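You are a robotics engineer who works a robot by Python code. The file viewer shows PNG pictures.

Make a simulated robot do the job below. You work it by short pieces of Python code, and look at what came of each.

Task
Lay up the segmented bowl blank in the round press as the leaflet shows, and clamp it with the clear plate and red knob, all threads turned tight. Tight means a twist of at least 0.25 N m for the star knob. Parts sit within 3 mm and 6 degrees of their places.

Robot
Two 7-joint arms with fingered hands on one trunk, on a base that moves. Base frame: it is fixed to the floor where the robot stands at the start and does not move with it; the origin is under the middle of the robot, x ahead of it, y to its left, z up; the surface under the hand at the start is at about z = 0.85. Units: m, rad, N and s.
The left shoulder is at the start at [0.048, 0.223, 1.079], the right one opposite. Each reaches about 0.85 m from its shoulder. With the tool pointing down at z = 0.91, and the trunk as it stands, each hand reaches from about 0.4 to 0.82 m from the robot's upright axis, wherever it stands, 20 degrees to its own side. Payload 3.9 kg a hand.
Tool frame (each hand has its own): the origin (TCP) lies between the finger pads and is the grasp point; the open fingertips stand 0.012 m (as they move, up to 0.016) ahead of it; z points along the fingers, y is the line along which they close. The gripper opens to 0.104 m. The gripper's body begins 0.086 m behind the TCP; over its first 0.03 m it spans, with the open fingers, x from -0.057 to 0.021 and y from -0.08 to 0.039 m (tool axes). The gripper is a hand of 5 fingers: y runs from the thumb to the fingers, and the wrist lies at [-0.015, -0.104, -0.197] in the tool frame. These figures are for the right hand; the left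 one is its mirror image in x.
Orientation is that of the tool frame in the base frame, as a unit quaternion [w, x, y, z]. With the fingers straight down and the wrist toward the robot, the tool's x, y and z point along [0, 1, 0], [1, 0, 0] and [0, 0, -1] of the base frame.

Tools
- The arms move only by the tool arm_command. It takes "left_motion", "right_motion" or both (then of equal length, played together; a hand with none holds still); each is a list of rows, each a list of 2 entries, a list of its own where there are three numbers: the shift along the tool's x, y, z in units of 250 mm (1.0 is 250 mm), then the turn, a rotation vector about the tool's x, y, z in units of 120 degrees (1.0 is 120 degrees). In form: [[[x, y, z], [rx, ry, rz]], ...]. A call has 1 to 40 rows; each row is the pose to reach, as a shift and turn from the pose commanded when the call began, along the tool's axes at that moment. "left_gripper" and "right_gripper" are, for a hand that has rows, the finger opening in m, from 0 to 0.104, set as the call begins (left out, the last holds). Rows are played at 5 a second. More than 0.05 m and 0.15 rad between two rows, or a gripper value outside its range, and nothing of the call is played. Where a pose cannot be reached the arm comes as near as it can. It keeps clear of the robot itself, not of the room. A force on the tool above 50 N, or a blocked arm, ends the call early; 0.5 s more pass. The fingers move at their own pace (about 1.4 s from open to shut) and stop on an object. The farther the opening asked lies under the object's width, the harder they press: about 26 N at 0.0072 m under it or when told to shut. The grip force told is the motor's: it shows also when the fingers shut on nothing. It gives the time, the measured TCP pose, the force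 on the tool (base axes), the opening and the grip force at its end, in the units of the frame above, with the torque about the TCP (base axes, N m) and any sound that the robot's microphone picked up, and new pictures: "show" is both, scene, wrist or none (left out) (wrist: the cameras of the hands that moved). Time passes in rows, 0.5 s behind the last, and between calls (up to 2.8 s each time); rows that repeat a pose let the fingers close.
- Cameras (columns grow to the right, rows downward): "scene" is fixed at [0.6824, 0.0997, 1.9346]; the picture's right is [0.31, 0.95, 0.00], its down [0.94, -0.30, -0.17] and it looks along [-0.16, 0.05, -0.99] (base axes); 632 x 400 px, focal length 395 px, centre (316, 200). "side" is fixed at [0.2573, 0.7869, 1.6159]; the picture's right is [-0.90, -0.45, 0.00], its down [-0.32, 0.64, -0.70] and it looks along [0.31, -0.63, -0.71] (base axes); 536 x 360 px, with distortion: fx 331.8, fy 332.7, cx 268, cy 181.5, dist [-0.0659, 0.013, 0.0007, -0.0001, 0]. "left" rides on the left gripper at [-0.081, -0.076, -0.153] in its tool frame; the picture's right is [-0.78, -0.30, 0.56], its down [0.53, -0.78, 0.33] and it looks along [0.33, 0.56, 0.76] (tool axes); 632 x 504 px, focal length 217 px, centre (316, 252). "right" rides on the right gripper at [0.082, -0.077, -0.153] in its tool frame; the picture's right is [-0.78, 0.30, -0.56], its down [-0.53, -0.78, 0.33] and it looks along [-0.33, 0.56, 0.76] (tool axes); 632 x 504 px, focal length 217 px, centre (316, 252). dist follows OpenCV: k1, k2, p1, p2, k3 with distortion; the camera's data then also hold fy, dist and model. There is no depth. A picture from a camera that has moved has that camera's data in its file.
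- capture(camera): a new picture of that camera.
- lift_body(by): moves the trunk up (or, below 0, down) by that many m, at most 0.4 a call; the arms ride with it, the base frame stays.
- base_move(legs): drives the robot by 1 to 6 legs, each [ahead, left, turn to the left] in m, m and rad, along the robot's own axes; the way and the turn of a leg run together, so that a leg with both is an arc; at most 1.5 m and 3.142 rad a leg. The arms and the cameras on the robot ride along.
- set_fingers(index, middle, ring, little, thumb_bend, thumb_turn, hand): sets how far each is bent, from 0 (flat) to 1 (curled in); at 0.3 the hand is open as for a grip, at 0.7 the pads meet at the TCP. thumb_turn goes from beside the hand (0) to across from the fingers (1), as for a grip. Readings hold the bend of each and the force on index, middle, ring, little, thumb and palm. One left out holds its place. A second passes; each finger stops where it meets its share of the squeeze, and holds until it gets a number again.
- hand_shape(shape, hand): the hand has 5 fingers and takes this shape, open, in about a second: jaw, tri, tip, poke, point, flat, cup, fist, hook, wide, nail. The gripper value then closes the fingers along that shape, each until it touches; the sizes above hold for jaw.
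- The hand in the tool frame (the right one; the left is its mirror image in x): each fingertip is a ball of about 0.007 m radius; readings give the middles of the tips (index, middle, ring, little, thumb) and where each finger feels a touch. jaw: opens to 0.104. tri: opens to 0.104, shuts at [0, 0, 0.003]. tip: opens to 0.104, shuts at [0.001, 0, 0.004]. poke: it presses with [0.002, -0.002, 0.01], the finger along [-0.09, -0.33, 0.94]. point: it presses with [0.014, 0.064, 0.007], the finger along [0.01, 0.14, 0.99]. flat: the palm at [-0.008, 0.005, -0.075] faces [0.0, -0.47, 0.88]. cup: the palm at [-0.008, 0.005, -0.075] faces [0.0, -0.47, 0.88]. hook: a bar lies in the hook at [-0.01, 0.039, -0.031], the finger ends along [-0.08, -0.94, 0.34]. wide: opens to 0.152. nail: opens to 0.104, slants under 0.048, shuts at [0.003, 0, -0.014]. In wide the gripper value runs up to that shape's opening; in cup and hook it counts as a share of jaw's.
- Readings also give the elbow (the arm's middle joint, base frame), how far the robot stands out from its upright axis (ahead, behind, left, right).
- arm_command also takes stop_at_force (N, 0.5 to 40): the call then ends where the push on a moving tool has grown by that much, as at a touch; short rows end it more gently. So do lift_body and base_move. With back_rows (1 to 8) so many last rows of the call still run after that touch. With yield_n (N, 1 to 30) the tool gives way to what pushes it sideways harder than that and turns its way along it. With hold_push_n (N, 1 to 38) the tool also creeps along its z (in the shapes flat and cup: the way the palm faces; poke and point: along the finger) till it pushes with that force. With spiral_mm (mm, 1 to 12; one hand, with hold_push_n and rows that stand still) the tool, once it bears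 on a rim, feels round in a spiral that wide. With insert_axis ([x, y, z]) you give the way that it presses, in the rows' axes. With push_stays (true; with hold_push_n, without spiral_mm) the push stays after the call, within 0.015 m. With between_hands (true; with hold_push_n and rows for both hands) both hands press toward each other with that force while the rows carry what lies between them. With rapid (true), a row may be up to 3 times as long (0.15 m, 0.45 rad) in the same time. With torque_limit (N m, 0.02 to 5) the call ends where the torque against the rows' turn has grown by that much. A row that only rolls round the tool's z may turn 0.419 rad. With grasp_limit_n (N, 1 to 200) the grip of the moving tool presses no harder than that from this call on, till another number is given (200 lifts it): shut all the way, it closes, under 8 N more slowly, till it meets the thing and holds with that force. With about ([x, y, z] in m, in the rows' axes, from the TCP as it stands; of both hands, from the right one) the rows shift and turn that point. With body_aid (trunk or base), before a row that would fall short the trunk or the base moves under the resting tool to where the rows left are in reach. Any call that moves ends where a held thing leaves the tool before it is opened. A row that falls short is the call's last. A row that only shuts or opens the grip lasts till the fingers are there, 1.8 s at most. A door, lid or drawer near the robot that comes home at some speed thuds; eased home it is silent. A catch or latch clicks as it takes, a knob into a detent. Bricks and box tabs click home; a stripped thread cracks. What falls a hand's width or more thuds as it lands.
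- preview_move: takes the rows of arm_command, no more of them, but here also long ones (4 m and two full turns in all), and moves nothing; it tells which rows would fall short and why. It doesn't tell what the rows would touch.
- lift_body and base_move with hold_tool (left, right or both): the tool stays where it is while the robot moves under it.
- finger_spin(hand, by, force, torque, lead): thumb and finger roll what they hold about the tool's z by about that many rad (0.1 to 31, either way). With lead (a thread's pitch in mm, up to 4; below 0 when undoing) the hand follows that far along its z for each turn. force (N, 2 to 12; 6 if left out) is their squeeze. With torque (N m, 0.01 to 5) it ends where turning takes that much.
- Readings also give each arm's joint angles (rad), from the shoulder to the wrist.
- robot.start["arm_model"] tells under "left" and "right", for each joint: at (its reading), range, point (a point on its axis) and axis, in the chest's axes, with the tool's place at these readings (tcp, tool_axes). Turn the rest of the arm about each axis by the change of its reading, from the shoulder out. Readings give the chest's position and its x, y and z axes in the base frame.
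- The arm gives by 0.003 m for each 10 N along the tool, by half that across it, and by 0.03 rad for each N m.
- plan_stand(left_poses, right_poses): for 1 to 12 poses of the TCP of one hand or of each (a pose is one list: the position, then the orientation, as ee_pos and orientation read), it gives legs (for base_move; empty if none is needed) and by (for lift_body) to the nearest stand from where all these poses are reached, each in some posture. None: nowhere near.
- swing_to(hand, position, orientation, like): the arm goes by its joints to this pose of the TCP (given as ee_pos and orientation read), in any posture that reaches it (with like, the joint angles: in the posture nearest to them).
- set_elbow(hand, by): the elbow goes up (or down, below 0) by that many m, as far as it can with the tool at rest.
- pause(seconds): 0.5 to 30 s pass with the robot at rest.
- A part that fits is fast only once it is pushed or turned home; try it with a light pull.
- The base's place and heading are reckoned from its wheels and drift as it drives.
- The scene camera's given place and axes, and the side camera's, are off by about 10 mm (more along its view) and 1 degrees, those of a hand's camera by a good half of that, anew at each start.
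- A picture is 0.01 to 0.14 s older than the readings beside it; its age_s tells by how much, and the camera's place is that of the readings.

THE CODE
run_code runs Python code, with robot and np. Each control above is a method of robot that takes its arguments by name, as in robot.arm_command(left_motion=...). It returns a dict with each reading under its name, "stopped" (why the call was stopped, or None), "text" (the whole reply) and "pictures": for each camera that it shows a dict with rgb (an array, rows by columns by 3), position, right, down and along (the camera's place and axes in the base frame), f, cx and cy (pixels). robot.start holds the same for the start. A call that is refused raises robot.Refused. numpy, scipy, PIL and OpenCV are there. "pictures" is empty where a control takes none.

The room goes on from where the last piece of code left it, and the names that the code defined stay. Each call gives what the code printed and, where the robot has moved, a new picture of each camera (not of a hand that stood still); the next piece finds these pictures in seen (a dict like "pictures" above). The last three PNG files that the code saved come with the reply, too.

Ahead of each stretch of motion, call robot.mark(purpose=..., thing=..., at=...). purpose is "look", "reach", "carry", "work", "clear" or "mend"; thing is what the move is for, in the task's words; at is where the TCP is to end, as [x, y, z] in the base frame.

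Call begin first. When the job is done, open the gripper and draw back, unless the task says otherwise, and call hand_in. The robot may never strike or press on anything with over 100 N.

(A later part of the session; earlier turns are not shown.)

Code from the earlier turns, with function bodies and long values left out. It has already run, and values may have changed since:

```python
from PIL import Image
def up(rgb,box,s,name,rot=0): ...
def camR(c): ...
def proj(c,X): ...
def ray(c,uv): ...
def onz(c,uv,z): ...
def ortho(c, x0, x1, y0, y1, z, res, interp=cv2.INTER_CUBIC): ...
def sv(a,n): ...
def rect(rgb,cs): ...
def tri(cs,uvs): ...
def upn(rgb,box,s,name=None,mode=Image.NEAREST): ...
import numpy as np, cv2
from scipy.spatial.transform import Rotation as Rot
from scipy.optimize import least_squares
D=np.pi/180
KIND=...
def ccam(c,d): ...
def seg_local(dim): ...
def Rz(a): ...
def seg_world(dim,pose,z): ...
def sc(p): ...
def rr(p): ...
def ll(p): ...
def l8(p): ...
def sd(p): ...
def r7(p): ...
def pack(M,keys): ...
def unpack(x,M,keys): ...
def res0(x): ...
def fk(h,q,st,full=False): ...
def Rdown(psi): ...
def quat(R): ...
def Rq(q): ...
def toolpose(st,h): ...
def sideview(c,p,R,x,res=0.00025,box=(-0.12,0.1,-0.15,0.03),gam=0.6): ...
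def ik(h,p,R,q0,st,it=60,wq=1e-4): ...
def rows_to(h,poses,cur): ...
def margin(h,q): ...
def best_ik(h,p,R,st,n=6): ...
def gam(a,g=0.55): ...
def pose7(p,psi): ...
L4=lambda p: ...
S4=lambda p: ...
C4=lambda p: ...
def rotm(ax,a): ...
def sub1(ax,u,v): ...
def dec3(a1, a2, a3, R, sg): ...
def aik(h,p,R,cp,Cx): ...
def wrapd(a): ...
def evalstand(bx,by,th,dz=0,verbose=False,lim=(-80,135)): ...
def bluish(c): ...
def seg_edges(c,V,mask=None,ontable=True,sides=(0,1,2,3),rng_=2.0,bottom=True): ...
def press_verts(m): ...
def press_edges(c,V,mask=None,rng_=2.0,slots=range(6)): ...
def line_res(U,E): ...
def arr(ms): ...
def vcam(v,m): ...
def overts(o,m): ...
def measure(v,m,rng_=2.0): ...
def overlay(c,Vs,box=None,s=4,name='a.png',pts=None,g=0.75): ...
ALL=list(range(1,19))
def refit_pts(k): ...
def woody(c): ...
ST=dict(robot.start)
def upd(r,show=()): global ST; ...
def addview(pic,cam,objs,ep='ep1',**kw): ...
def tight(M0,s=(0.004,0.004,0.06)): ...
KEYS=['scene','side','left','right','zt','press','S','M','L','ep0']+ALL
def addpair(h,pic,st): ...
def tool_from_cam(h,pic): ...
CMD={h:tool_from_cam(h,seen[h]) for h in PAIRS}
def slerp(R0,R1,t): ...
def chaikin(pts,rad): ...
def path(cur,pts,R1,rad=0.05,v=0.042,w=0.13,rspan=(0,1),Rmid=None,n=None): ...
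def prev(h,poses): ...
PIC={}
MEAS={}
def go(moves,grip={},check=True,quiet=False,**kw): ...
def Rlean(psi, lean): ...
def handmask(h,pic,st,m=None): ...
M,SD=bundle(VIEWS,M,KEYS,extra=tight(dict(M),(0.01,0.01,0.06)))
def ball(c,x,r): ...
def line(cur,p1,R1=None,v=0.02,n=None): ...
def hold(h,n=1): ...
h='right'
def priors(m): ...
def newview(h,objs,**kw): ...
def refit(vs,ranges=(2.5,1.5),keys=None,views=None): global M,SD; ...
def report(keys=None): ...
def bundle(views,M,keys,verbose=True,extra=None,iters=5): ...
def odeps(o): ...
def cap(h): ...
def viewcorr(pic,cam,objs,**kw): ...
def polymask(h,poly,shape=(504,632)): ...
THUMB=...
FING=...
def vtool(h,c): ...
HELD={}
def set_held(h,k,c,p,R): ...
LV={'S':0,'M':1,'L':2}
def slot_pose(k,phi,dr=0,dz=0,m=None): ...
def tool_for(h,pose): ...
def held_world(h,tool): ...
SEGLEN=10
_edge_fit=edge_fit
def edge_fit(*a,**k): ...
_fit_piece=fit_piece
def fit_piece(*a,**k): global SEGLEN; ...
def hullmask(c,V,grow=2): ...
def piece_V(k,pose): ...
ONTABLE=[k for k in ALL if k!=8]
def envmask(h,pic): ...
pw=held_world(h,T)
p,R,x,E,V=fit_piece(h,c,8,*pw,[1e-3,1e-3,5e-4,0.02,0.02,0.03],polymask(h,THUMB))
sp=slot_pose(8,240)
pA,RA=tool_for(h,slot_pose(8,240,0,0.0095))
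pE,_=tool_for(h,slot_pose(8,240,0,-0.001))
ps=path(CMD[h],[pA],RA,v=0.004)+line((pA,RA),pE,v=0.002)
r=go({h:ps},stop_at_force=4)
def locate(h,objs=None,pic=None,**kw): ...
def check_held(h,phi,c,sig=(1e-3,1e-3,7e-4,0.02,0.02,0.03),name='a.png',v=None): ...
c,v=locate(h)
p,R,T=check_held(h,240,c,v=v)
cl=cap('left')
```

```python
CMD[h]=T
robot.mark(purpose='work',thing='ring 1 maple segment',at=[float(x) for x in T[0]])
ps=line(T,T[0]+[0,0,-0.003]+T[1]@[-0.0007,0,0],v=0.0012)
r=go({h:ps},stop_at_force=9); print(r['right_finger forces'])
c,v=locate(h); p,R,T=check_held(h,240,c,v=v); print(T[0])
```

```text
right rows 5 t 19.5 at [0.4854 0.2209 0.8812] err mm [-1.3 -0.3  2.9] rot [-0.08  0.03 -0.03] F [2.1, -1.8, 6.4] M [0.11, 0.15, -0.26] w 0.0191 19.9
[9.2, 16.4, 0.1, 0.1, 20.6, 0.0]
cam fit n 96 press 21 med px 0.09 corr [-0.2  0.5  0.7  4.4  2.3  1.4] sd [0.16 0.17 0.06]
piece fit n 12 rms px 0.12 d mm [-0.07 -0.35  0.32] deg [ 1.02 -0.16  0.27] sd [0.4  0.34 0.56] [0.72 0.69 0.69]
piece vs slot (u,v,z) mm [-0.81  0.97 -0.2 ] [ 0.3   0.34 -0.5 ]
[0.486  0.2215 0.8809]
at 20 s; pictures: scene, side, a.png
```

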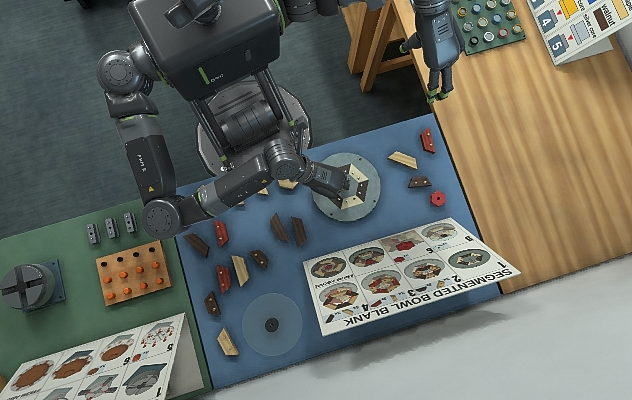

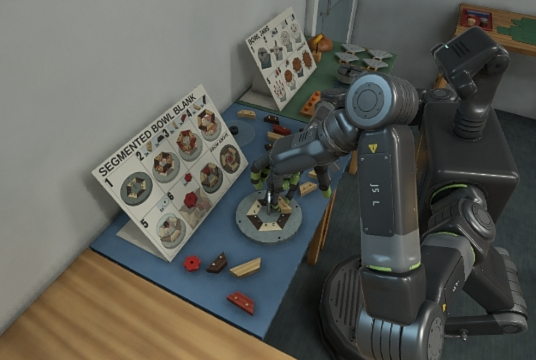

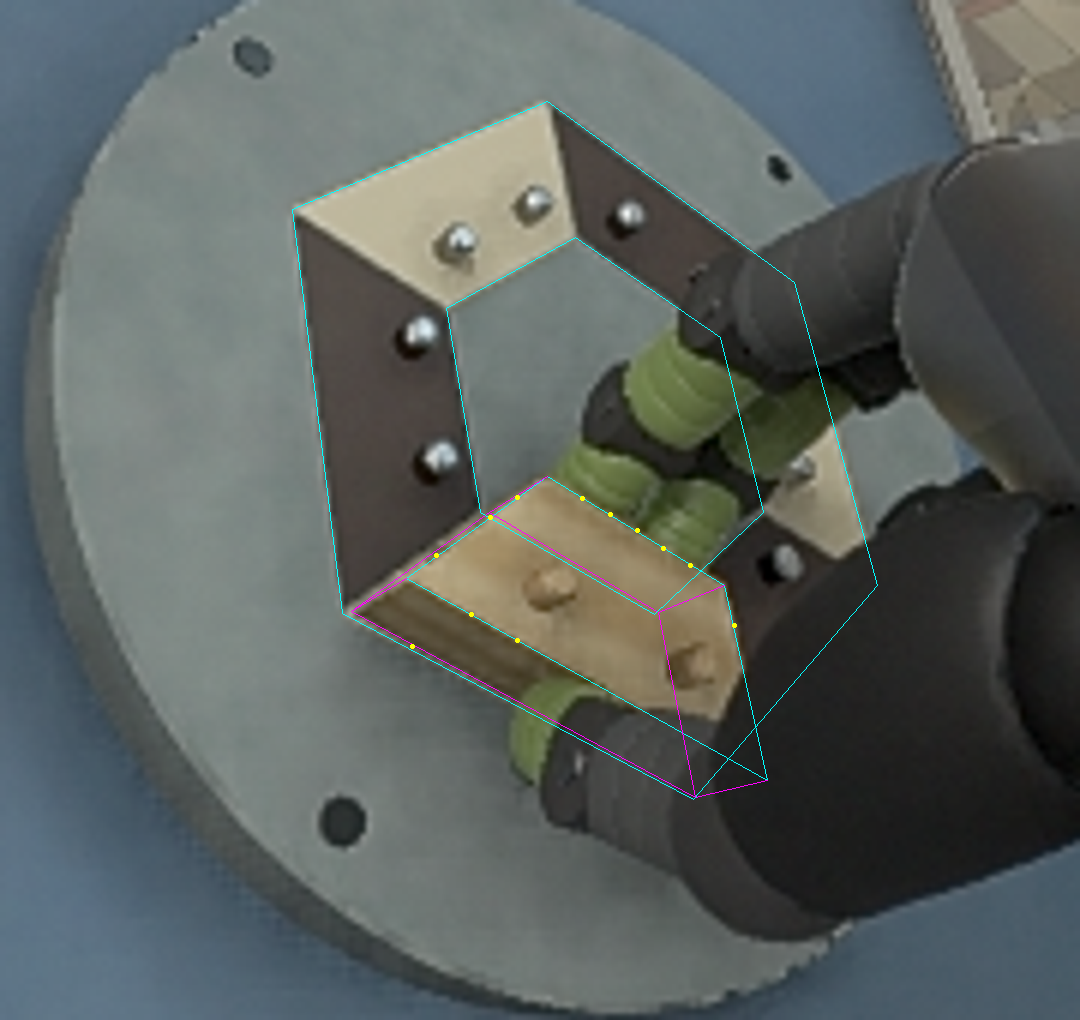

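```python
GR={('S',1):(6,0,0.005),('S',0):(-2,14,-0.004),('M',1):(3,0,0.004),('M',0):(-1,8,-0.003),('L',1):(0,0,0),('L',0):(0,0,0)}
OPEN=0.036
def grasp(h,k,o,pose=None,par=None):
    lam,sg,off=par or GR[KIND[k][0],o]; s=1 if h=='right' else -1
    p,Rp=pose if pose is not None else (np.r_[M[k][:2],M['zt']],Rz(M[k][2]))
    R0=Rp@Rdown(o*np.pi); R=R0@Rot.from_rotvec([-lam*D,0,0]).as_matrix()@Rot.from_rotvec([0,-sg*s*D,0]).as_matrix()
    tips=np.array([[s*0.008,0.0245,0.004],[-s*0.009,0.0245,0.004],[0,-0.0255,0.003]])
    z=p[2]+0.0082+0.0012-(tips@R.T)[:,2].min()
    t=p-R0[:,0]*off*s-R@[0,-0.001,0.0035]; t[2]=z
    return t,R
def chk(h,poses):
    t=robot.preview_move(**{h+'_motion':rows_to(h,poses,CMD[h])})['text']; return t.split('\n')[0][:230]
def mg(h,T):
    b=aik(h,T[0],T[1],np.array(ST['chest position']),np.array(ST['chest axes']).T); return None if b is None else round(b[0],2)
def tryjob(h,k,phi,o,par=None):
    g=grasp(h,k,o,par=par); q=grasp(h,k,o,slot_pose(k,phi),par); up_=lambda T,d:(T[0]+[0,0,d],T[1])
    mid=((g[0]+q[0])/2+[0,0,0.1],slerp(g[1],q[1],0.5))
    print('#%d->%d %s %s'%(k,phi,h,['in','out'][o]),mg(h,g),mg(h,q),mg(h,up_(q,0.1)),chk(h,[up_(g,0.08),g,up_(g,0.08),mid,up_(q,0.1),q]))
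for j in [('right',11,180,1),('right',3,0,0),('right',14,60,0),('left',3,0,1),('left',5,120,1),('left',17,300,0),('right',13,210,1),('right',1,270,1),('right',15,30,0),('left',4,150,1),('left',7,330,0),('left',18,90,1),('right',12,180,1),('right',6,240,1),('right',2,60,0),('left',2,60,1),('left',16,300,0),('left',10,0,0),('left',9,120,1)]: tryjob(*j)
```

```text
#11->180 right out 0.63 0.24 0.26 every row is in reach
#3->0 right in 0.17 None None every row is in reach
#14->60 right in 0.8 0.35 0.34 every row is in reach
#3->0 left out 0.63 None None left hand would fall short: row 1, 2, 3, 4, 5, 6 (row 1: the arm would meet the other arm; short by 0.276 m and 0.785 rad; another posture of the arm reaches the last pose; with body_aid the robot looks for a place from which the 
#5->120 left out 0.23 0.63 0.67 left hand would fall short: row 1, 2, 3, 4 (row 1: the arm would meet the other arm; short by 0.108 m and 0.192 rad; another posture of the arm reaches the last pose; with body_aid the robot looks for a place from which the rows a
#17->300 left in 0.71 0.55 0.61 every row is in reach
#13->210 right out 0.79 0.52 0.53 every row is in reach
#1->270 right out 0.37 0.77 0.76 every row is in reach
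#15->30 right in None 0.3 0.28 right hand would fall short: row 1, 2, 3, 4 (row 1: the arm is stretched; short by 0.047 m and 0.07 rad; another posture of the arm reaches the last pose; with body_aid the robot looks for a place from which the rows are in reach)
#4->150 left out 0.61 0.31 0.38 left hand would fall short: row 1, 2, 3, 4, 5 (row 1: the arm would meet the other arm; short by 0.223 m and 0.838 rad; another posture of the arm reaches the last pose; with body_aid the robot looks for a place from which the row
#7->330 left in 0.31 0.59 0.67 left hand would fall short: row 1, 2, 3, 4, 5 (row 1: the arm would meet the other arm; short by 0.264 m and 0.803 rad; another posture of the arm reaches the last pose; with body_aid the robot looks for a place from which the row
#18->90 left out 0.4 0.65 0.53 every row is in reach
#12->180 right out 0.81 0.25 0.26 every row is in reach
#6->240 right out 0.59 0.61 0.7 every row is in reach
#2->60 right in 0.25 0.4 0.38 every row is in reach
#2->60 left out 0.31 0.37 0.24 left hand would fall short: row 1, 2, 3, 4, 5 (row 1: the arm would meet the other arm; short by 0.353 m and 1.03 rad; another posture of the arm reaches the last pose; with body_aid the robot looks for a place from which the rows
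#16->300 left in 0.72 0.78 0.86 every row is in reach
#10->0 left in 0.66 0.63 0.72 every row is in reach
#9->120 left out 0.64 0.62 0.71 every row is in reach
at 20 s; pictures: scene, side
```

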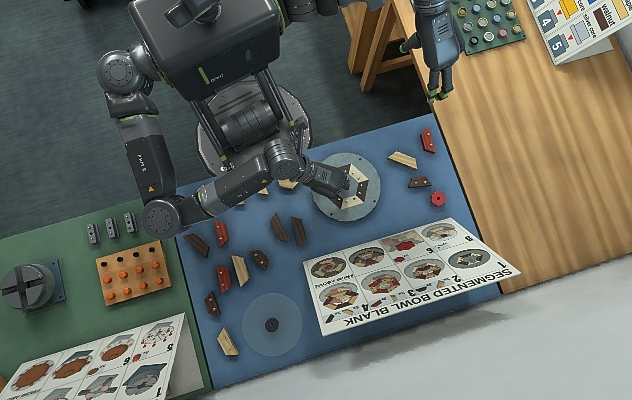

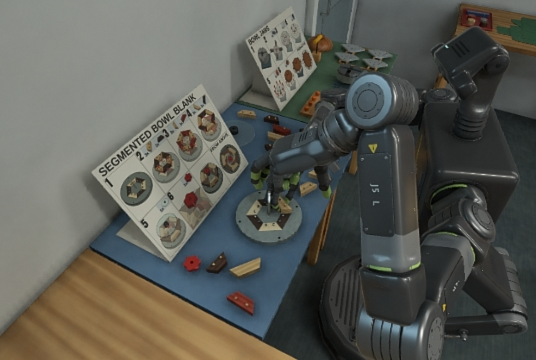

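```python
PLACED={}
def fl(p): return [round(float(x),4) for x in p]
def thing(k): return 'ring %d %s segment'%(LV[KIND[k][0]]+1,KIND[k][1])
def smooth_path(cur,pts,R1,rot_from,rot_to,**kw):
    """rotate only between given distances from the start / before the end"""
    P_=[cur[0]]+[np.array(p) for p in pts]; L=sum(np.linalg.norm(a-b) for a,b in zip(P_[:-1],P_[1:]))*0.93
    return path(cur,pts,R1,rspan=(min(rot_from/L,0.45),max(1-rot_to/L,0.55)),**kw)
G={}
def leave_pts(h,T,phi,rise=0.04):
    out=np.array([np.cos(phi*D),np.sin(phi*D),0]); p=T[0]
    return out,[p+[0,0,rise+0.02],p+[0,0,rise+0.035]+out*0.05]
k=8; PLACED[8]=240; HELD[h]=None
cur=(T[0]+[0,0,-0.0025],T[1])     # command lies below the pressed pose
CMD[h]=cur
side=T[1]@[-0.004,0,0]
g=grasp(h,11,1); G[h]=(11,1,g)
out,pts=leave_pts(h,(T[0]+side,T[1]),240)
ps=[(T[0]+side*0.7+[0,0,0.001],T[1]),(T[0]+side+[0,0,0.006],T[1])]
ps+=smooth_path(ps[-1],pts+[g[0]+[0,0,0.08],g[0]+[0,0,0.03]],g[1],0.08,0.02,rad=0.03)
robot.mark(purpose='reach',thing=thing(11),at=fl(g[0]))
r=go({h:ps},{h:OPEN}); print(r['right_fingertips'])
```

```text
right rows 15 t 22.9 at [ 0.6301 -0.0126  0.8988] err mm [2.7 0.3 3.5] rot [-0.71 -0.2   0.67] F [0.6, 0.6, 0.8] M [0.01, 0.01, 0.01] w 0.0362 0.0
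[[0.007, 0.0246, 0.0039], [-0.0083, 0.0243, 0.004], [-0.025, -0.0069, -0.0548], [-0.0362, -0.0085, -0.0628], [-0.0006, -0.0259, 0.0033]]
at 23 s; pictures: scene, right, side
```

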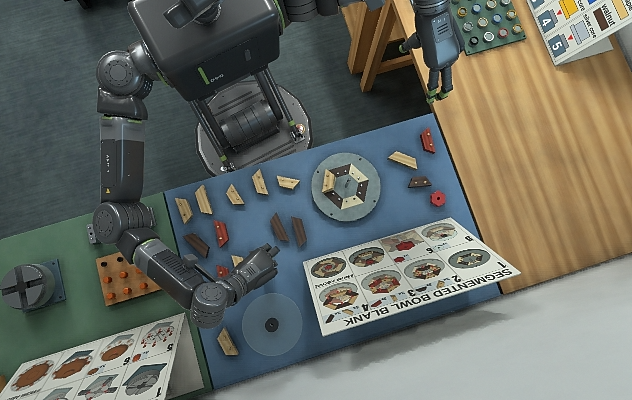

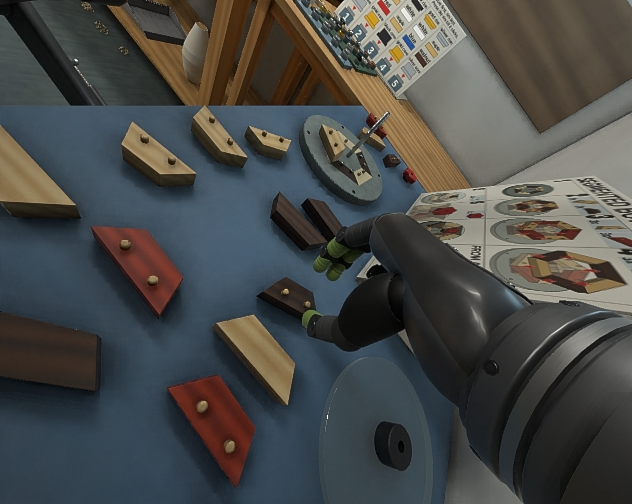

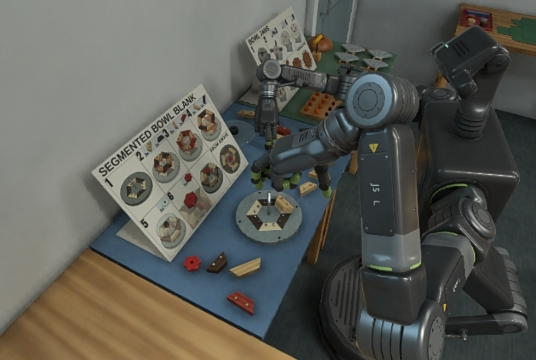

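```python
def overts(o,m):
    if o=='press': return press_verts(m)
    if isinstance(o,str):
        k=int(o[1:]); p,R=placed_pose(k,m); return seg_local(m[KIND[k][0]])@R.T+p
    return seg_world(m[KIND[o][0]],m[o],m['zt'][0])
def placed_pose(k,m=None):
    m=m or M; p,R=slot_pose(k,PLACED[k],m=m); d=m['p%d'%k]
    return p+R@[d[0],d[1],d[3]],R@Rz(d[2])
def odeps(o):
    if o=='press': return ['press','zt']
    if isinstance(o,str): return [o,'press','zt',KIND[int(o[1:])][0]]
    return [o,'zt',KIND[o][0]]
def planes(V):
    c=V.mean(0); F=[(0,1,2),(4,5,6),(0,1,5),(1,2,6),(2,3,7),(3,0,4)]; N=np.array([np.cross(V[b]-V[a],V[d]-V[a]) for a,b,d in F]); N/=np.linalg.norm(N,axis=1)[:,None]
    A=V[[f[0] for f in F]]; N*=np.sign(((A-c)*N).sum(1))[:,None]; return N,(N*A).sum(1)
def blocked(o,X,PL,grow):
    d=X-o
    for N,b in PL:
        den=N@d; t=(b+grow-N@o)/np.where(np.abs(den)<1e-12,1e-12,den)
        t0=max(t[den<0].max(initial=0),0); t1=min(t[den>0].min(initial=1),1-0.004/np.linalg.norm(d))
        if t0<t1: return True
    return False
def edge_pt(c,A,B,uv):
    d=ray(c,uv); s=np.linalg.lstsq(np.c_[B-A,-d],c['position']-A,rcond=None)[0]; return A+(B-A)*s[0]
def seg_edges(c,V,mask=None,ontable=True,sides=(0,1,2,3),rng_=2.0,bottom=True,joined=()):
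    q=(V-c['position'])@camR(c).T
    if q[:,2].min()<0.03: return []
    U=proj(c,V); ctr=U[:4].mean(0); up_=V[0]-V[4]; out=[]
    for i in sides:
        j=(i+1)%4; nrm=np.cross(V[j]-V[i],up_); nrm*=np.sign(nrm@(V[i]-V[:4].mean(0)))
        vis=nrm@(c['position']-V[i])>0 and i not in joined
        ms=edge_fit(c['rgb'],U[i],U[j],ctr,U[i+4] if vis else None,U[j+4] if vis else None,rng_=rng_,mask=mask)
        for m in ms:
            if not woody(m['cin']) and not (m['which']=='b' and m['cin'].max()<35): continue
            thick=m['which']=='t' and m['gap']>=5
            if thick and not (woody(m['cout']) or m['cout'].max()<35): continue
            if ontable and not thick and not bluish(m['cout']): continue
            if m['which']=='b' and not bottom: continue
            o=4 if m['which']=='b' else 0
            out.append((i+o,j+o,m['uv'],m['s']*(1 if ontable or m['which']=='t' else 1.5)))
    return out
def rod_box(m):
    x,y=m['press'][:2]; z=m['zt'][0]+m['press'][3]; q=np.array([[1,-1],[1,1],[-1,1],[-1,-1]])*0.0045+[x,y]
    return np.vstack([np.c_[q,np.full(4,0.961)],np.c_[q,np.full(4,z)]])
def measure(v,m,rng_=2.0):
    c=vcam(v,m); v['E']={}; Vs={o:overts(o,m) for o in v['objs']}; PL={o:planes(V) for o,V in Vs.items() if o!='press'}; PL['rod']=planes(rod_box(m))
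    pl={int(o[1:]):PLACED[int(o[1:])] for o in v['objs'] if isinstance(o,str) and o!='press'}
    at={(KIND[k][0],f) for k,f in pl.items()}
    for o,V in Vs.items():
        if o=='press': ms=press_edges(c,V,v.get('mask'),rng_,[s for s in range(6) if ('S',60*s) not in at])
        elif isinstance(o,str):
            k=int(o[1:]); j=[i for i,d in ((1,60),(3,-60)) if (KIND[k][0],(pl[k]+d)%360) in at]
            ms=seg_edges(c,V,v.get('mask'),False,rng_=rng_,joined=j)
        else: ms=seg_edges(c,V,v.get('mask'),rng_=rng_)
        near=[P_ for n,P_ in PL.items() if n!=o and (n=='rod' or np.linalg.norm(Vs[n].mean(0)-V.mean(0))<0.16)]
        ms=[x for x in ms if not blocked(c['position'],edge_pt(c,V[x[0]],V[x[1]],x[2]),near,0.001 if not isinstance(o,str) or o=='press' else -0.0003)]
        if len(ms)>=2: v['E'][o]=arr(ms)
def tight(M0,s=(0.01,0.01,0.06)):
    return lambda m: np.concatenate([(m[k]-M0[k])/s for k in ALL]+[m['ep0']/[0.003,0.003,0.004]]+[m['p%d'%k]/[0.0015,0.0015,0.04,0.001] for k in PLACED])
def objs_now(): return list(ONTABLE)+['press']+['p%d'%k for k in PLACED]
def keep(pic,cam,mask=None,pv=None):
    v=addview(pic,cam,objs_now(),mask=mask); M[v['key']]=np.zeros(6); KEYS.append(v['key'])
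    if pv is not None: v['pv']=pv
    return v
def new_placed(k,phi):
    PLACED[k]=phi; M['p%d'%k]=np.zeros(4)
    if 'p%d'%k not in KEYS: KEYS.append('p%d'%k)
def show_placed():
    for k in PLACED: d=M['p%d'%k]; s=SD['p%d'%k]; print('placed #%d at %d: u %.1f v %.1f z %.1f mm yaw %.1f deg'%(k,PLACED[k],d[0]*1e3,d[1]*1e3,d[3]*1e3,d[2]/D),'sd',(s[[0,1,3]]*1e3).round(1))
new_placed(8,240)
PIC[h]=cap(h); v=keep(PIC[h],h,envmask(h,PIC[h])); cl=cap('left'); vl=keep(cl,'left',envmask('left',cl))
refit([v,vl],(4,2,1.5)); report(KEYS[2:9]); show_placed(); print((M[v['key']]*1e3).round(2))
c=vcam(v,M); T=vtool(h,c); g=grasp(h,11,1); print('to go',((g[0]-T[0])*1e3).round(1),(Rot.from_matrix(g[1]@T[1].T).as_rotvec()/D).round(2))
overlay(c,[overts(o,M) for o in v['E']],(150,90,430,420),4,'a.png',np.vstack([E[2] for E in v['E'].values()]))
overlay(vcam(vl,M),[overts(o,M) for o in ('press','p8')],(410,190,540,300),8,'b.png',np.vstack([E[2] for E in vl['E'].values()]))
```

```text
n 1679 median px 0.076 rms 0.182
left [ 0.0032 -0.0044 -0.0007  0.0049  0.0006 -0.0068] [0.0015 0.0012 0.0014 0.0024 0.0022 0.0027]
right [-0.0017 -0.0017 -0.0092 -0.0071 -0.0102  0.0047] [0.0008 0.0008 0.0009 0.002  0.0016 0.0023]
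zt [0.8503] [0.0005]
press [ 0.5068  0.2589 -0.0001  0.0177  0.0658  0.0359  0.096 ] [0.0009 0.0009 0.0029 0.0001 0.0001 0.0001 0.01  ]
S [0.0651 0.026  0.0174] [0.0002 0.0001 0.0001]
M [0.0755 0.026  0.0173] [0.0002 0.0001 0.0001]
L [0.0858 0.026  0.0174] [0.0002 0.0001 0.0001]
[('v0scene', 101, 0.1), ('v0right', 124, 0.07), ('v0left', 150, 0.08), ('v0side', 80, 0.12), ('v4right', 154, 0.08), ('v5left', 92, 0.07), ('v6right', 211, 0.07), ('v7right', 196, 0.07), ('v8right', 190, 0.07), ('v9right', 102, 0.08), ('v10right', 192, 0.08), ('v11left', 87, 0.07)]
placed #8 at 240: u -0.1 v -0.1 z -1.2 mm yaw -0.8 deg sd [0.3 0.5 0.5]
[ 0.14  0.58 -0.24  0.97 -0.29  0.11]
to go [ -3.2  -0.1 -33.5] [ 0.68  0.16 -0.63]
at 23 s; pictures: a.png, b.png
```

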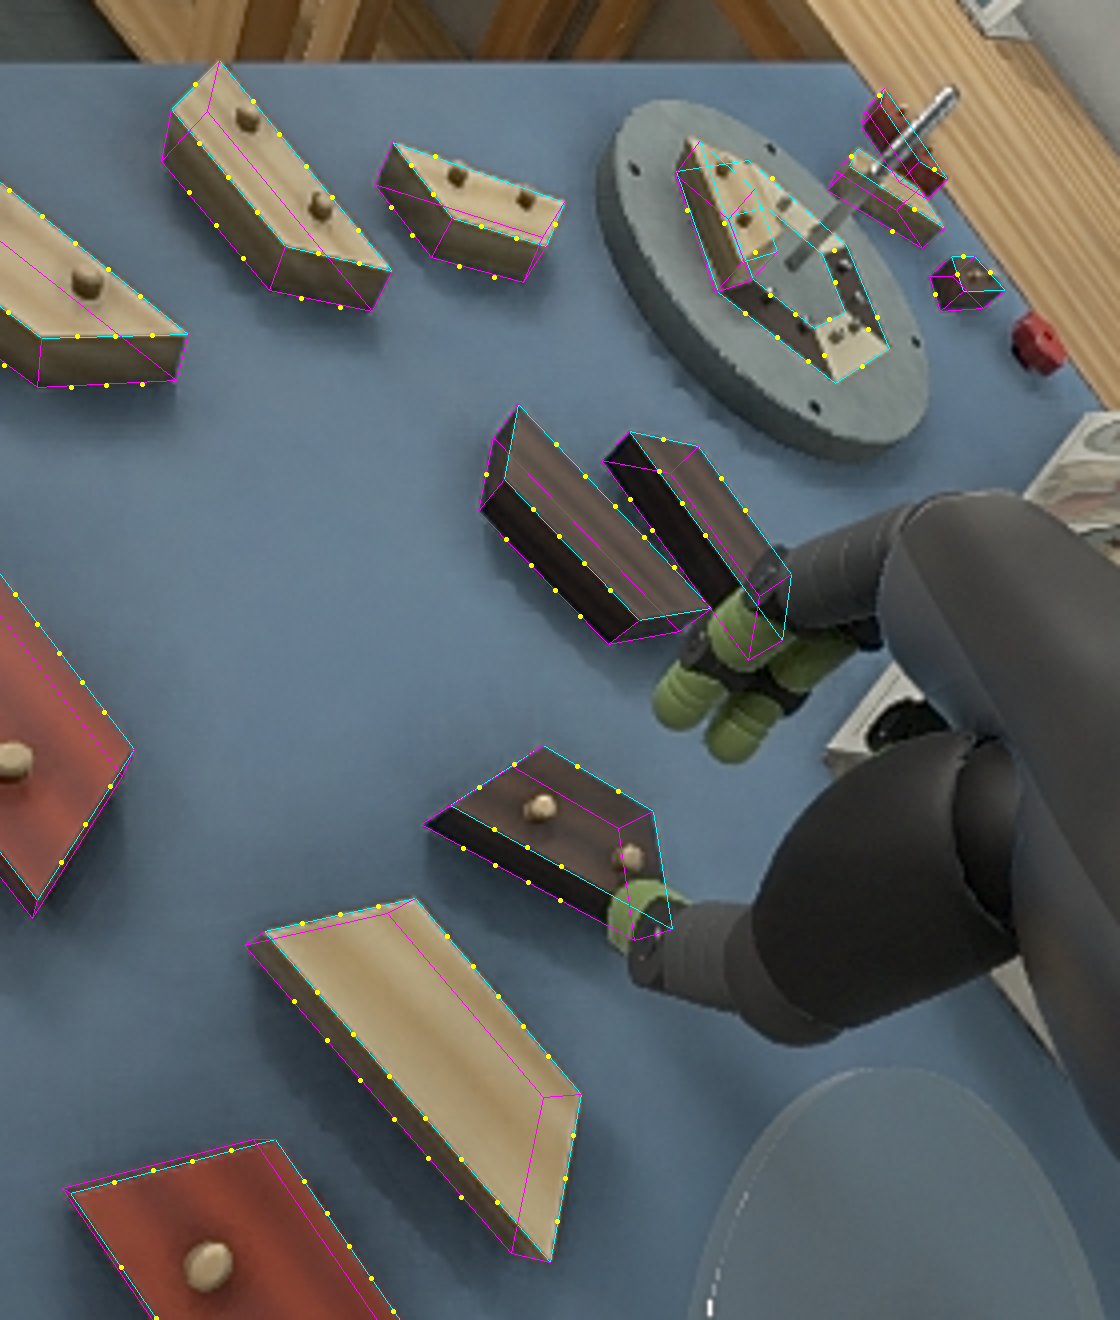

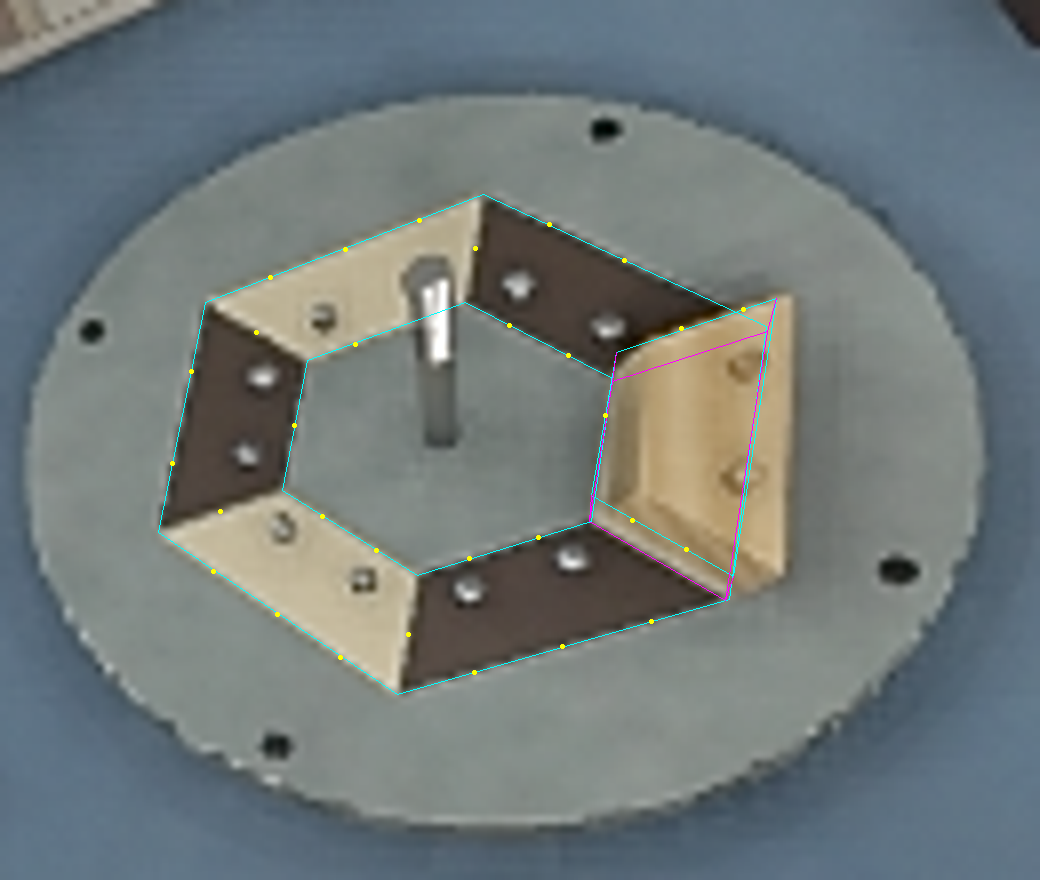

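```python
a=upn(gam(PIC['right']['rgb'],0.8),(295,110,395,210),7,None,Image.BICUBIC)
b=upn(gam(cl['rgb'],0.8),(450,205,550,305),7,None,Image.BICUBIC)
c_=upn(gam(seen['scene']['rgb'],0.8),(310,150,380,220),10,None,Image.BICUBIC)
d=upn(gam(seen['side']['rgb'],0.8),(238,175,308,245),10,None,Image.BICUBIC)
sv(np.vstack([np.hstack([a,b]),np.hstack([c_,d])]),'a.png')
```

```text
at 23 s; pictures: a.png
```

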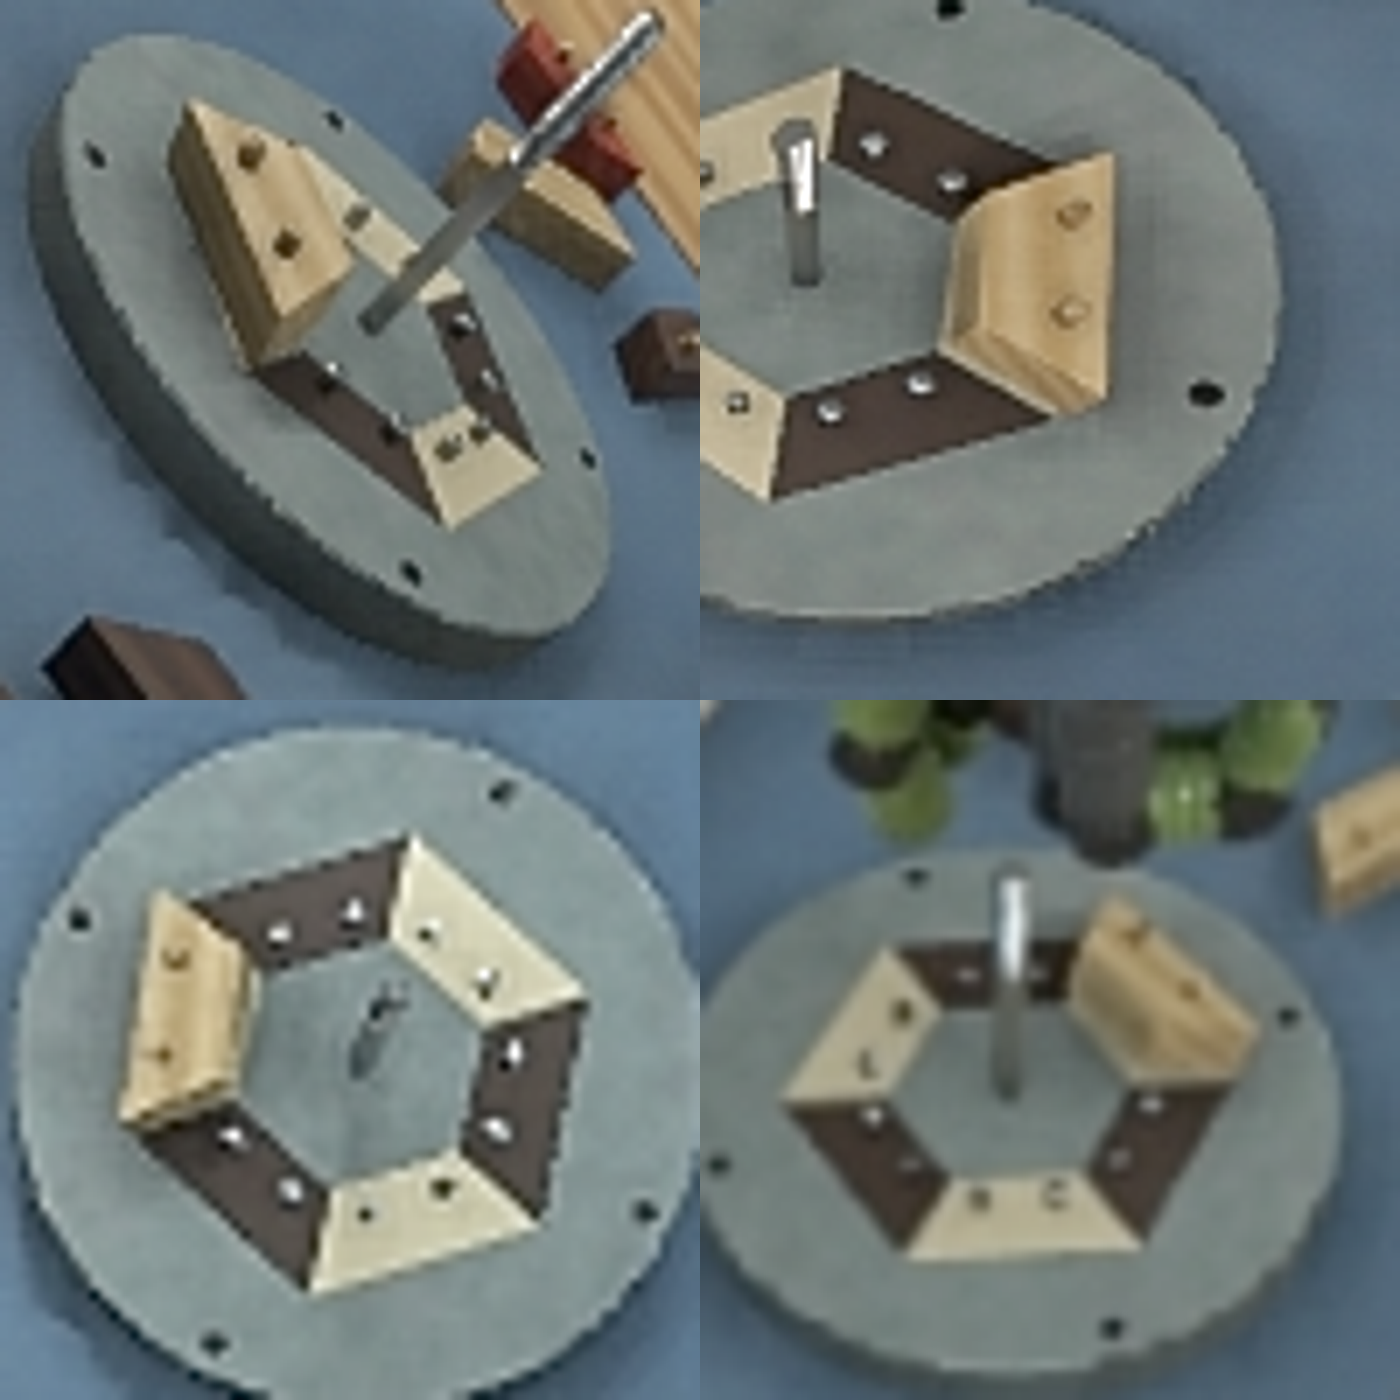

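```python
for w in (v,vl): w['objs']=[o for o in w['objs'] if o!='p8']; w['E'].pop('p8',None)
M['p8']=np.zeros(4)
cR=vcam(v,M); cL=vcam(vl,M); cS=ccam(seen['scene'],M['scene']); cD=ccam(seen['side'],M['side'])
# top corners: 0=(outer,-v) 1=(outer,+v) 2=(inner,+v) 3=(inner,-v)
obs=[(cR,{0:(295+190/7,110+100/7),1:(295+280/7,110+320/7),2:(295+352/7,110+262/7),4:(295+167/7,110+160/7),5:(295+250/7,110+373/7)}),
     (cL,{0:(450+(1108-700)/7,205+392/7),1:(450+(1115-700)/7,205+152/7),3:(450+(975-700)/7,205+330/7),7:(450+(942-700)/7,205+350/7)}),
     (cS,{0:(310+165/10,150+(888-700)/10),1:(310+118/10,150+(1118-700)/10)}),
     (cD,{0:(238+(1262-700)/10,175+(1035-700)/10),1:(238+(1112-700)/10,175+(897-700)/10)})]
sp=slot_pose(8,240)
def pz(x): return sp[0]+sp[1]@x[:3],sp[1]@Rot.from_rotvec(x[3:]).as_matrix()
def f(x):
    V=piece_V(8,pz(x)); return np.concatenate([proj(c,V[i])-uv for c,d in obs for i,uv in d.items()])
s=least_squares(f,np.zeros(6),x_scale=0.01); x=s.x; print(x[:3]*1e3,x[3:]/D,np.abs(s.fun).mean())
SEGLEN=6
for r_ in (1.5,1.2):
    Es=[(c,arr(seg_edges(c,piece_V(8,pz(x)),None,False,rng_=r_))) for c in (cR,cL,cS,cD)]
    s=least_squares(lambda x:np.concatenate([line_res(proj(c,piece_V(8,pz(x))),E) for c,E in Es]+[f(x)/1.5]),x,x_scale=0.01,loss='soft_l1'); x=s.x; print(x[:3]*1e3,x[3:]/D,len(s.fun),np.abs(s.fun).mean())
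SEGLEN=10
TIP8=pz(x); V=piece_V(8,TIP8); print(((V-sp[0])@sp[1]*1e3).round(1))
ims=[np.array(overlay(c,[V],b,s_,None)) for c,b,s_ in ((cR,(295,110,395,210),7),(cL,(450,205,550,305),7),(cS,(310,150,380,220),10),(cD,(238,175,308,245),10))]
sv(np.vstack([np.hstack(ims[:2]),np.hstack(ims[2:])]),'a.png')
```

```text
[-0.0151 -0.7214  4.0599] [-0.834  18.0831  3.7106] 0.3848872122198148
[ 0.7324 -0.1157  4.1512] [-0.2243 16.3469  3.7382] 63 0.579969580728462
[ 0.7308 -0.0009  4.1911] [-0.1632 16.3339  3.6637] 61 0.36006132821582065
[[ 20.1 -31.5  17. ]
 [ 16.   33.5  17.4]
 [ -8.   16.9  24.6]
 [ -5.7 -18.1  24.4]
 [ 15.3 -31.7   0.3]
 [ 11.1  33.3   0.7]
 [-12.8  16.7   8. ]
 [-10.6 -18.3   7.7]]
at 23 s; pictures: a.png
```

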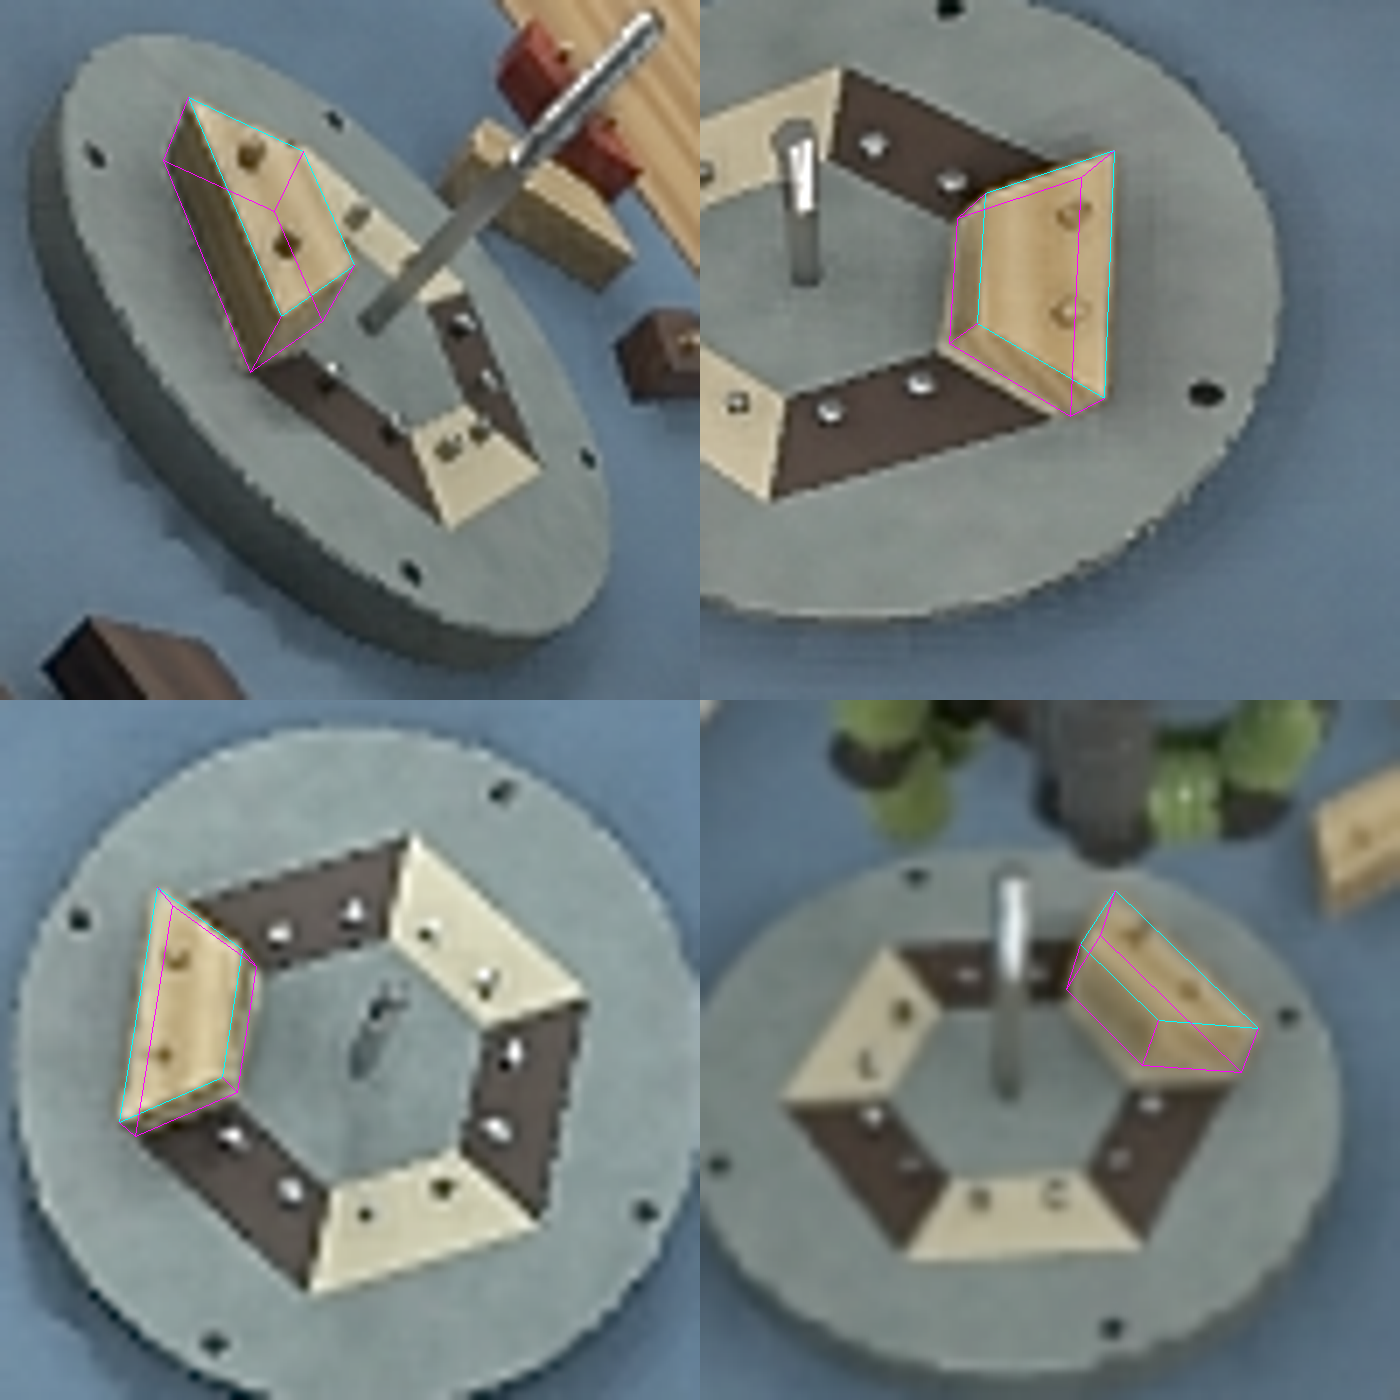

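```python
del PLACED[8]; KEYS.remove('p8')
CMD[h]=T
g=grasp(h,8,1,TIP8,(5,0,0.005)); 
# grasp() sets height from world z; redo along the tipped normal
R=g[1]; nrm=TIP8[1][:,2]; base=TIP8[0]-(TIP8[1]@Rdown(np.pi))[:,0]*0.005
pg=base+nrm*0.0135-R@[0,-0.001,0.0035]; g=(pg,R); G8=g
tips=np.array([[0.008,0.0235,0.004],[-0.009,0.0235,0.004],[0,-0.0245,0.003]])@R.T+pg
print('tips above press mm',(tips[:,2]-M['zt'][0]-M['press'][3])*1e3,'in piece',((tips-TIP8[0])@TIP8[1]*1e3).round(1))
ps=smooth_path(T,[T[0]+[0,0,0.05],pg+nrm*0.085+TIP8[1][:,0]*0.02,pg+nrm*0.03],R,0.02,0.03,rad=0.04)
robot.mark(purpose='mend',thing=thing(8),at=fl(pg))
r=go({h:ps},{h:0.033})
c,v=locate(h,ONTABLE+['press']); T=vtool(h,c); print('to go',((pg-T[0])*1e3).round(1),(Rot.from_matrix(R@T[1].T).as_rotvec()/D).round(2))
overlay(c,[piece_V(8,TIP8),overts('press',M)],(220,190,400,360),6,'a.png')
```

```text
tips above press mm [25.5726 25.6787  9.0963] in piece [[-24.5  -3.   15.1]
 [-24.5  14.   15.1]
 [ 23.5   5.   11.9]]
right rows 11 t 26.1 at [0.4811 0.2084 0.9178] err mm [-2.   1.6  0.3] rot [ 0.16  0.22 -0.04] F [0.6, 0.8, 0.8] M [-0.02, 0.0, 0.03] w 0.0338 0.1
cam fit n 85 press 20 med px 0.07 corr [-0.6  0.1  1.8 -0.3  2.  -1.5] sd [0.19 0.21 0.09]
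to go [  4.8   5.  -27.9] [-0.12 -0.09  0.08]
at 26 s; pictures: scene, right, side, a.png
```

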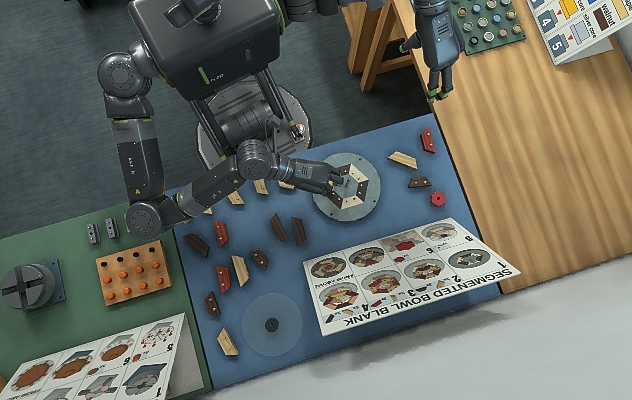

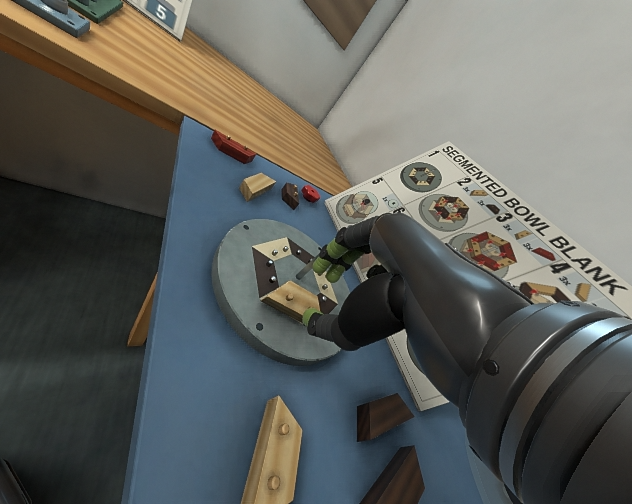

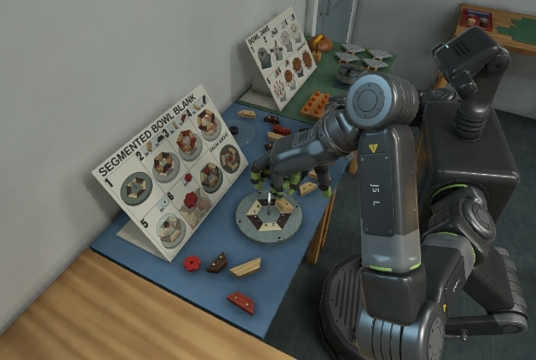

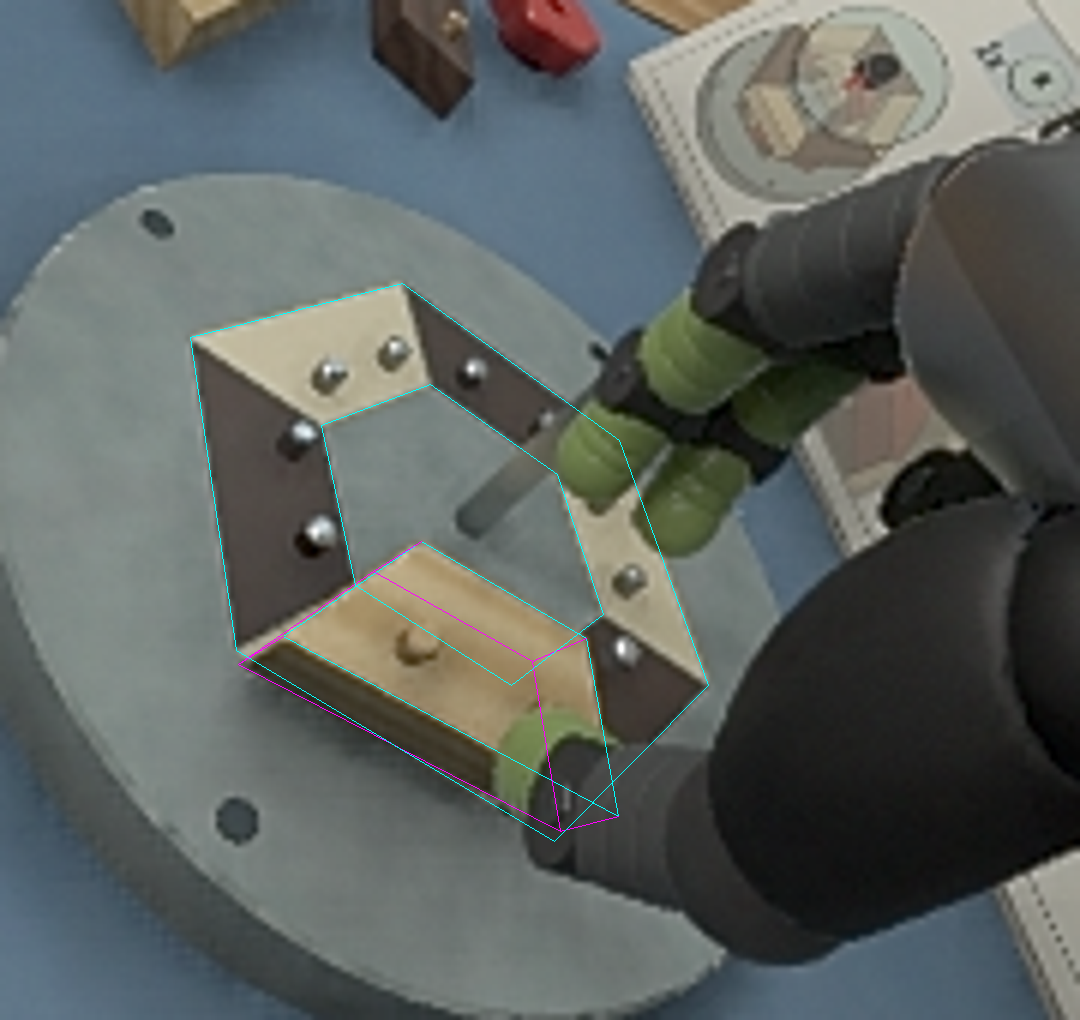

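```python
CMD[h]=T; pg2=pg-nrm*0.0006
ps=path(T,[pg2+nrm*0.018,pg2],G8[1],v=0.007,rad=0.008,rspan=(0,0.4))
r=go({h:ps},stop_at_force=3)
print(r['right_finger forces'])
if not r['stopped'] or abs(MEAS[h][0][2]-pg2[2])<0.003:
    r=go({h:hold(h)},{h:0.0},grasp_limit_n=16); print(r['right_finger forces'],r['right_touch'])
c,v=locate(h,ONTABLE+['press']); T=vtool(h,c)
p,R,x,E,V=fit_piece(h,c,8,*TIP8,[2e-3,1e-3,7e-4,0.02,0.05,0.06],polymask(h,THUMB),ranges=(3,1.5,1.0))
set_held(h,8,c,p,R); print('rel rot',Rot.from_matrix(Rdown(np.pi).T@HELD[h][2].T).as_rotvec()/D)
overlay(c,[V,overts('press',M)],(220,190,400,360),6,'a.png',E[2])
```

```text
right rows 7 t 27.9 at [0.4888 0.2122 0.8894] err mm [ 1.7 -2.3  1.2] rot [-0.1  -0.27 -0.06] F [-0.2, -0.1, 0.1] M [0.02, 0.01, -0.02] w 0.0338 0.0
[0.0, 0.0, 0.0, 0.0, 0.0, 0.1]
right rows 1 t 29.3 at [0.4885 0.2123 0.8895] err mm [ 1.4 -2.2  1.3] rot [-0.1  -0.26 -0.03] F [0.7, -0.1, 0.1] M [0.01, -0.02, -0.01] w 0.0226 15.7
  >> left_mean force: [-0.03, 0.01, -0.09]
  >> right_mean force: [-0.01, 0.09, 0.05]
[7.4, 6.5, 0.0, 0.1, 13.9, 0.1] [[0.0095, 0.0115, 0.0023], [-0.0095, 0.0113, 0.0031], None, None, [0.0, -0.014, 0.0028]]
cam fit n 82 press 19 med px 0.07 corr [-1.3 -0.4  0.3 -0.   0.5 -0.6] sd [0.14 0.18 0.08]
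piece fit n 16 rms px 0.22 d mm [ 0.57 -0.15  0.49] deg [ 1.45  0.15 -0.96] sd [0.41 0.32 0.57] [0.61 0.73 0.56]
held 8 origin in tool mm [ 6.2 -2.  16.7]
rel rot [-4.8878  1.17   -0.9747]
at 29 s; pictures: scene, right, side, a.png
```

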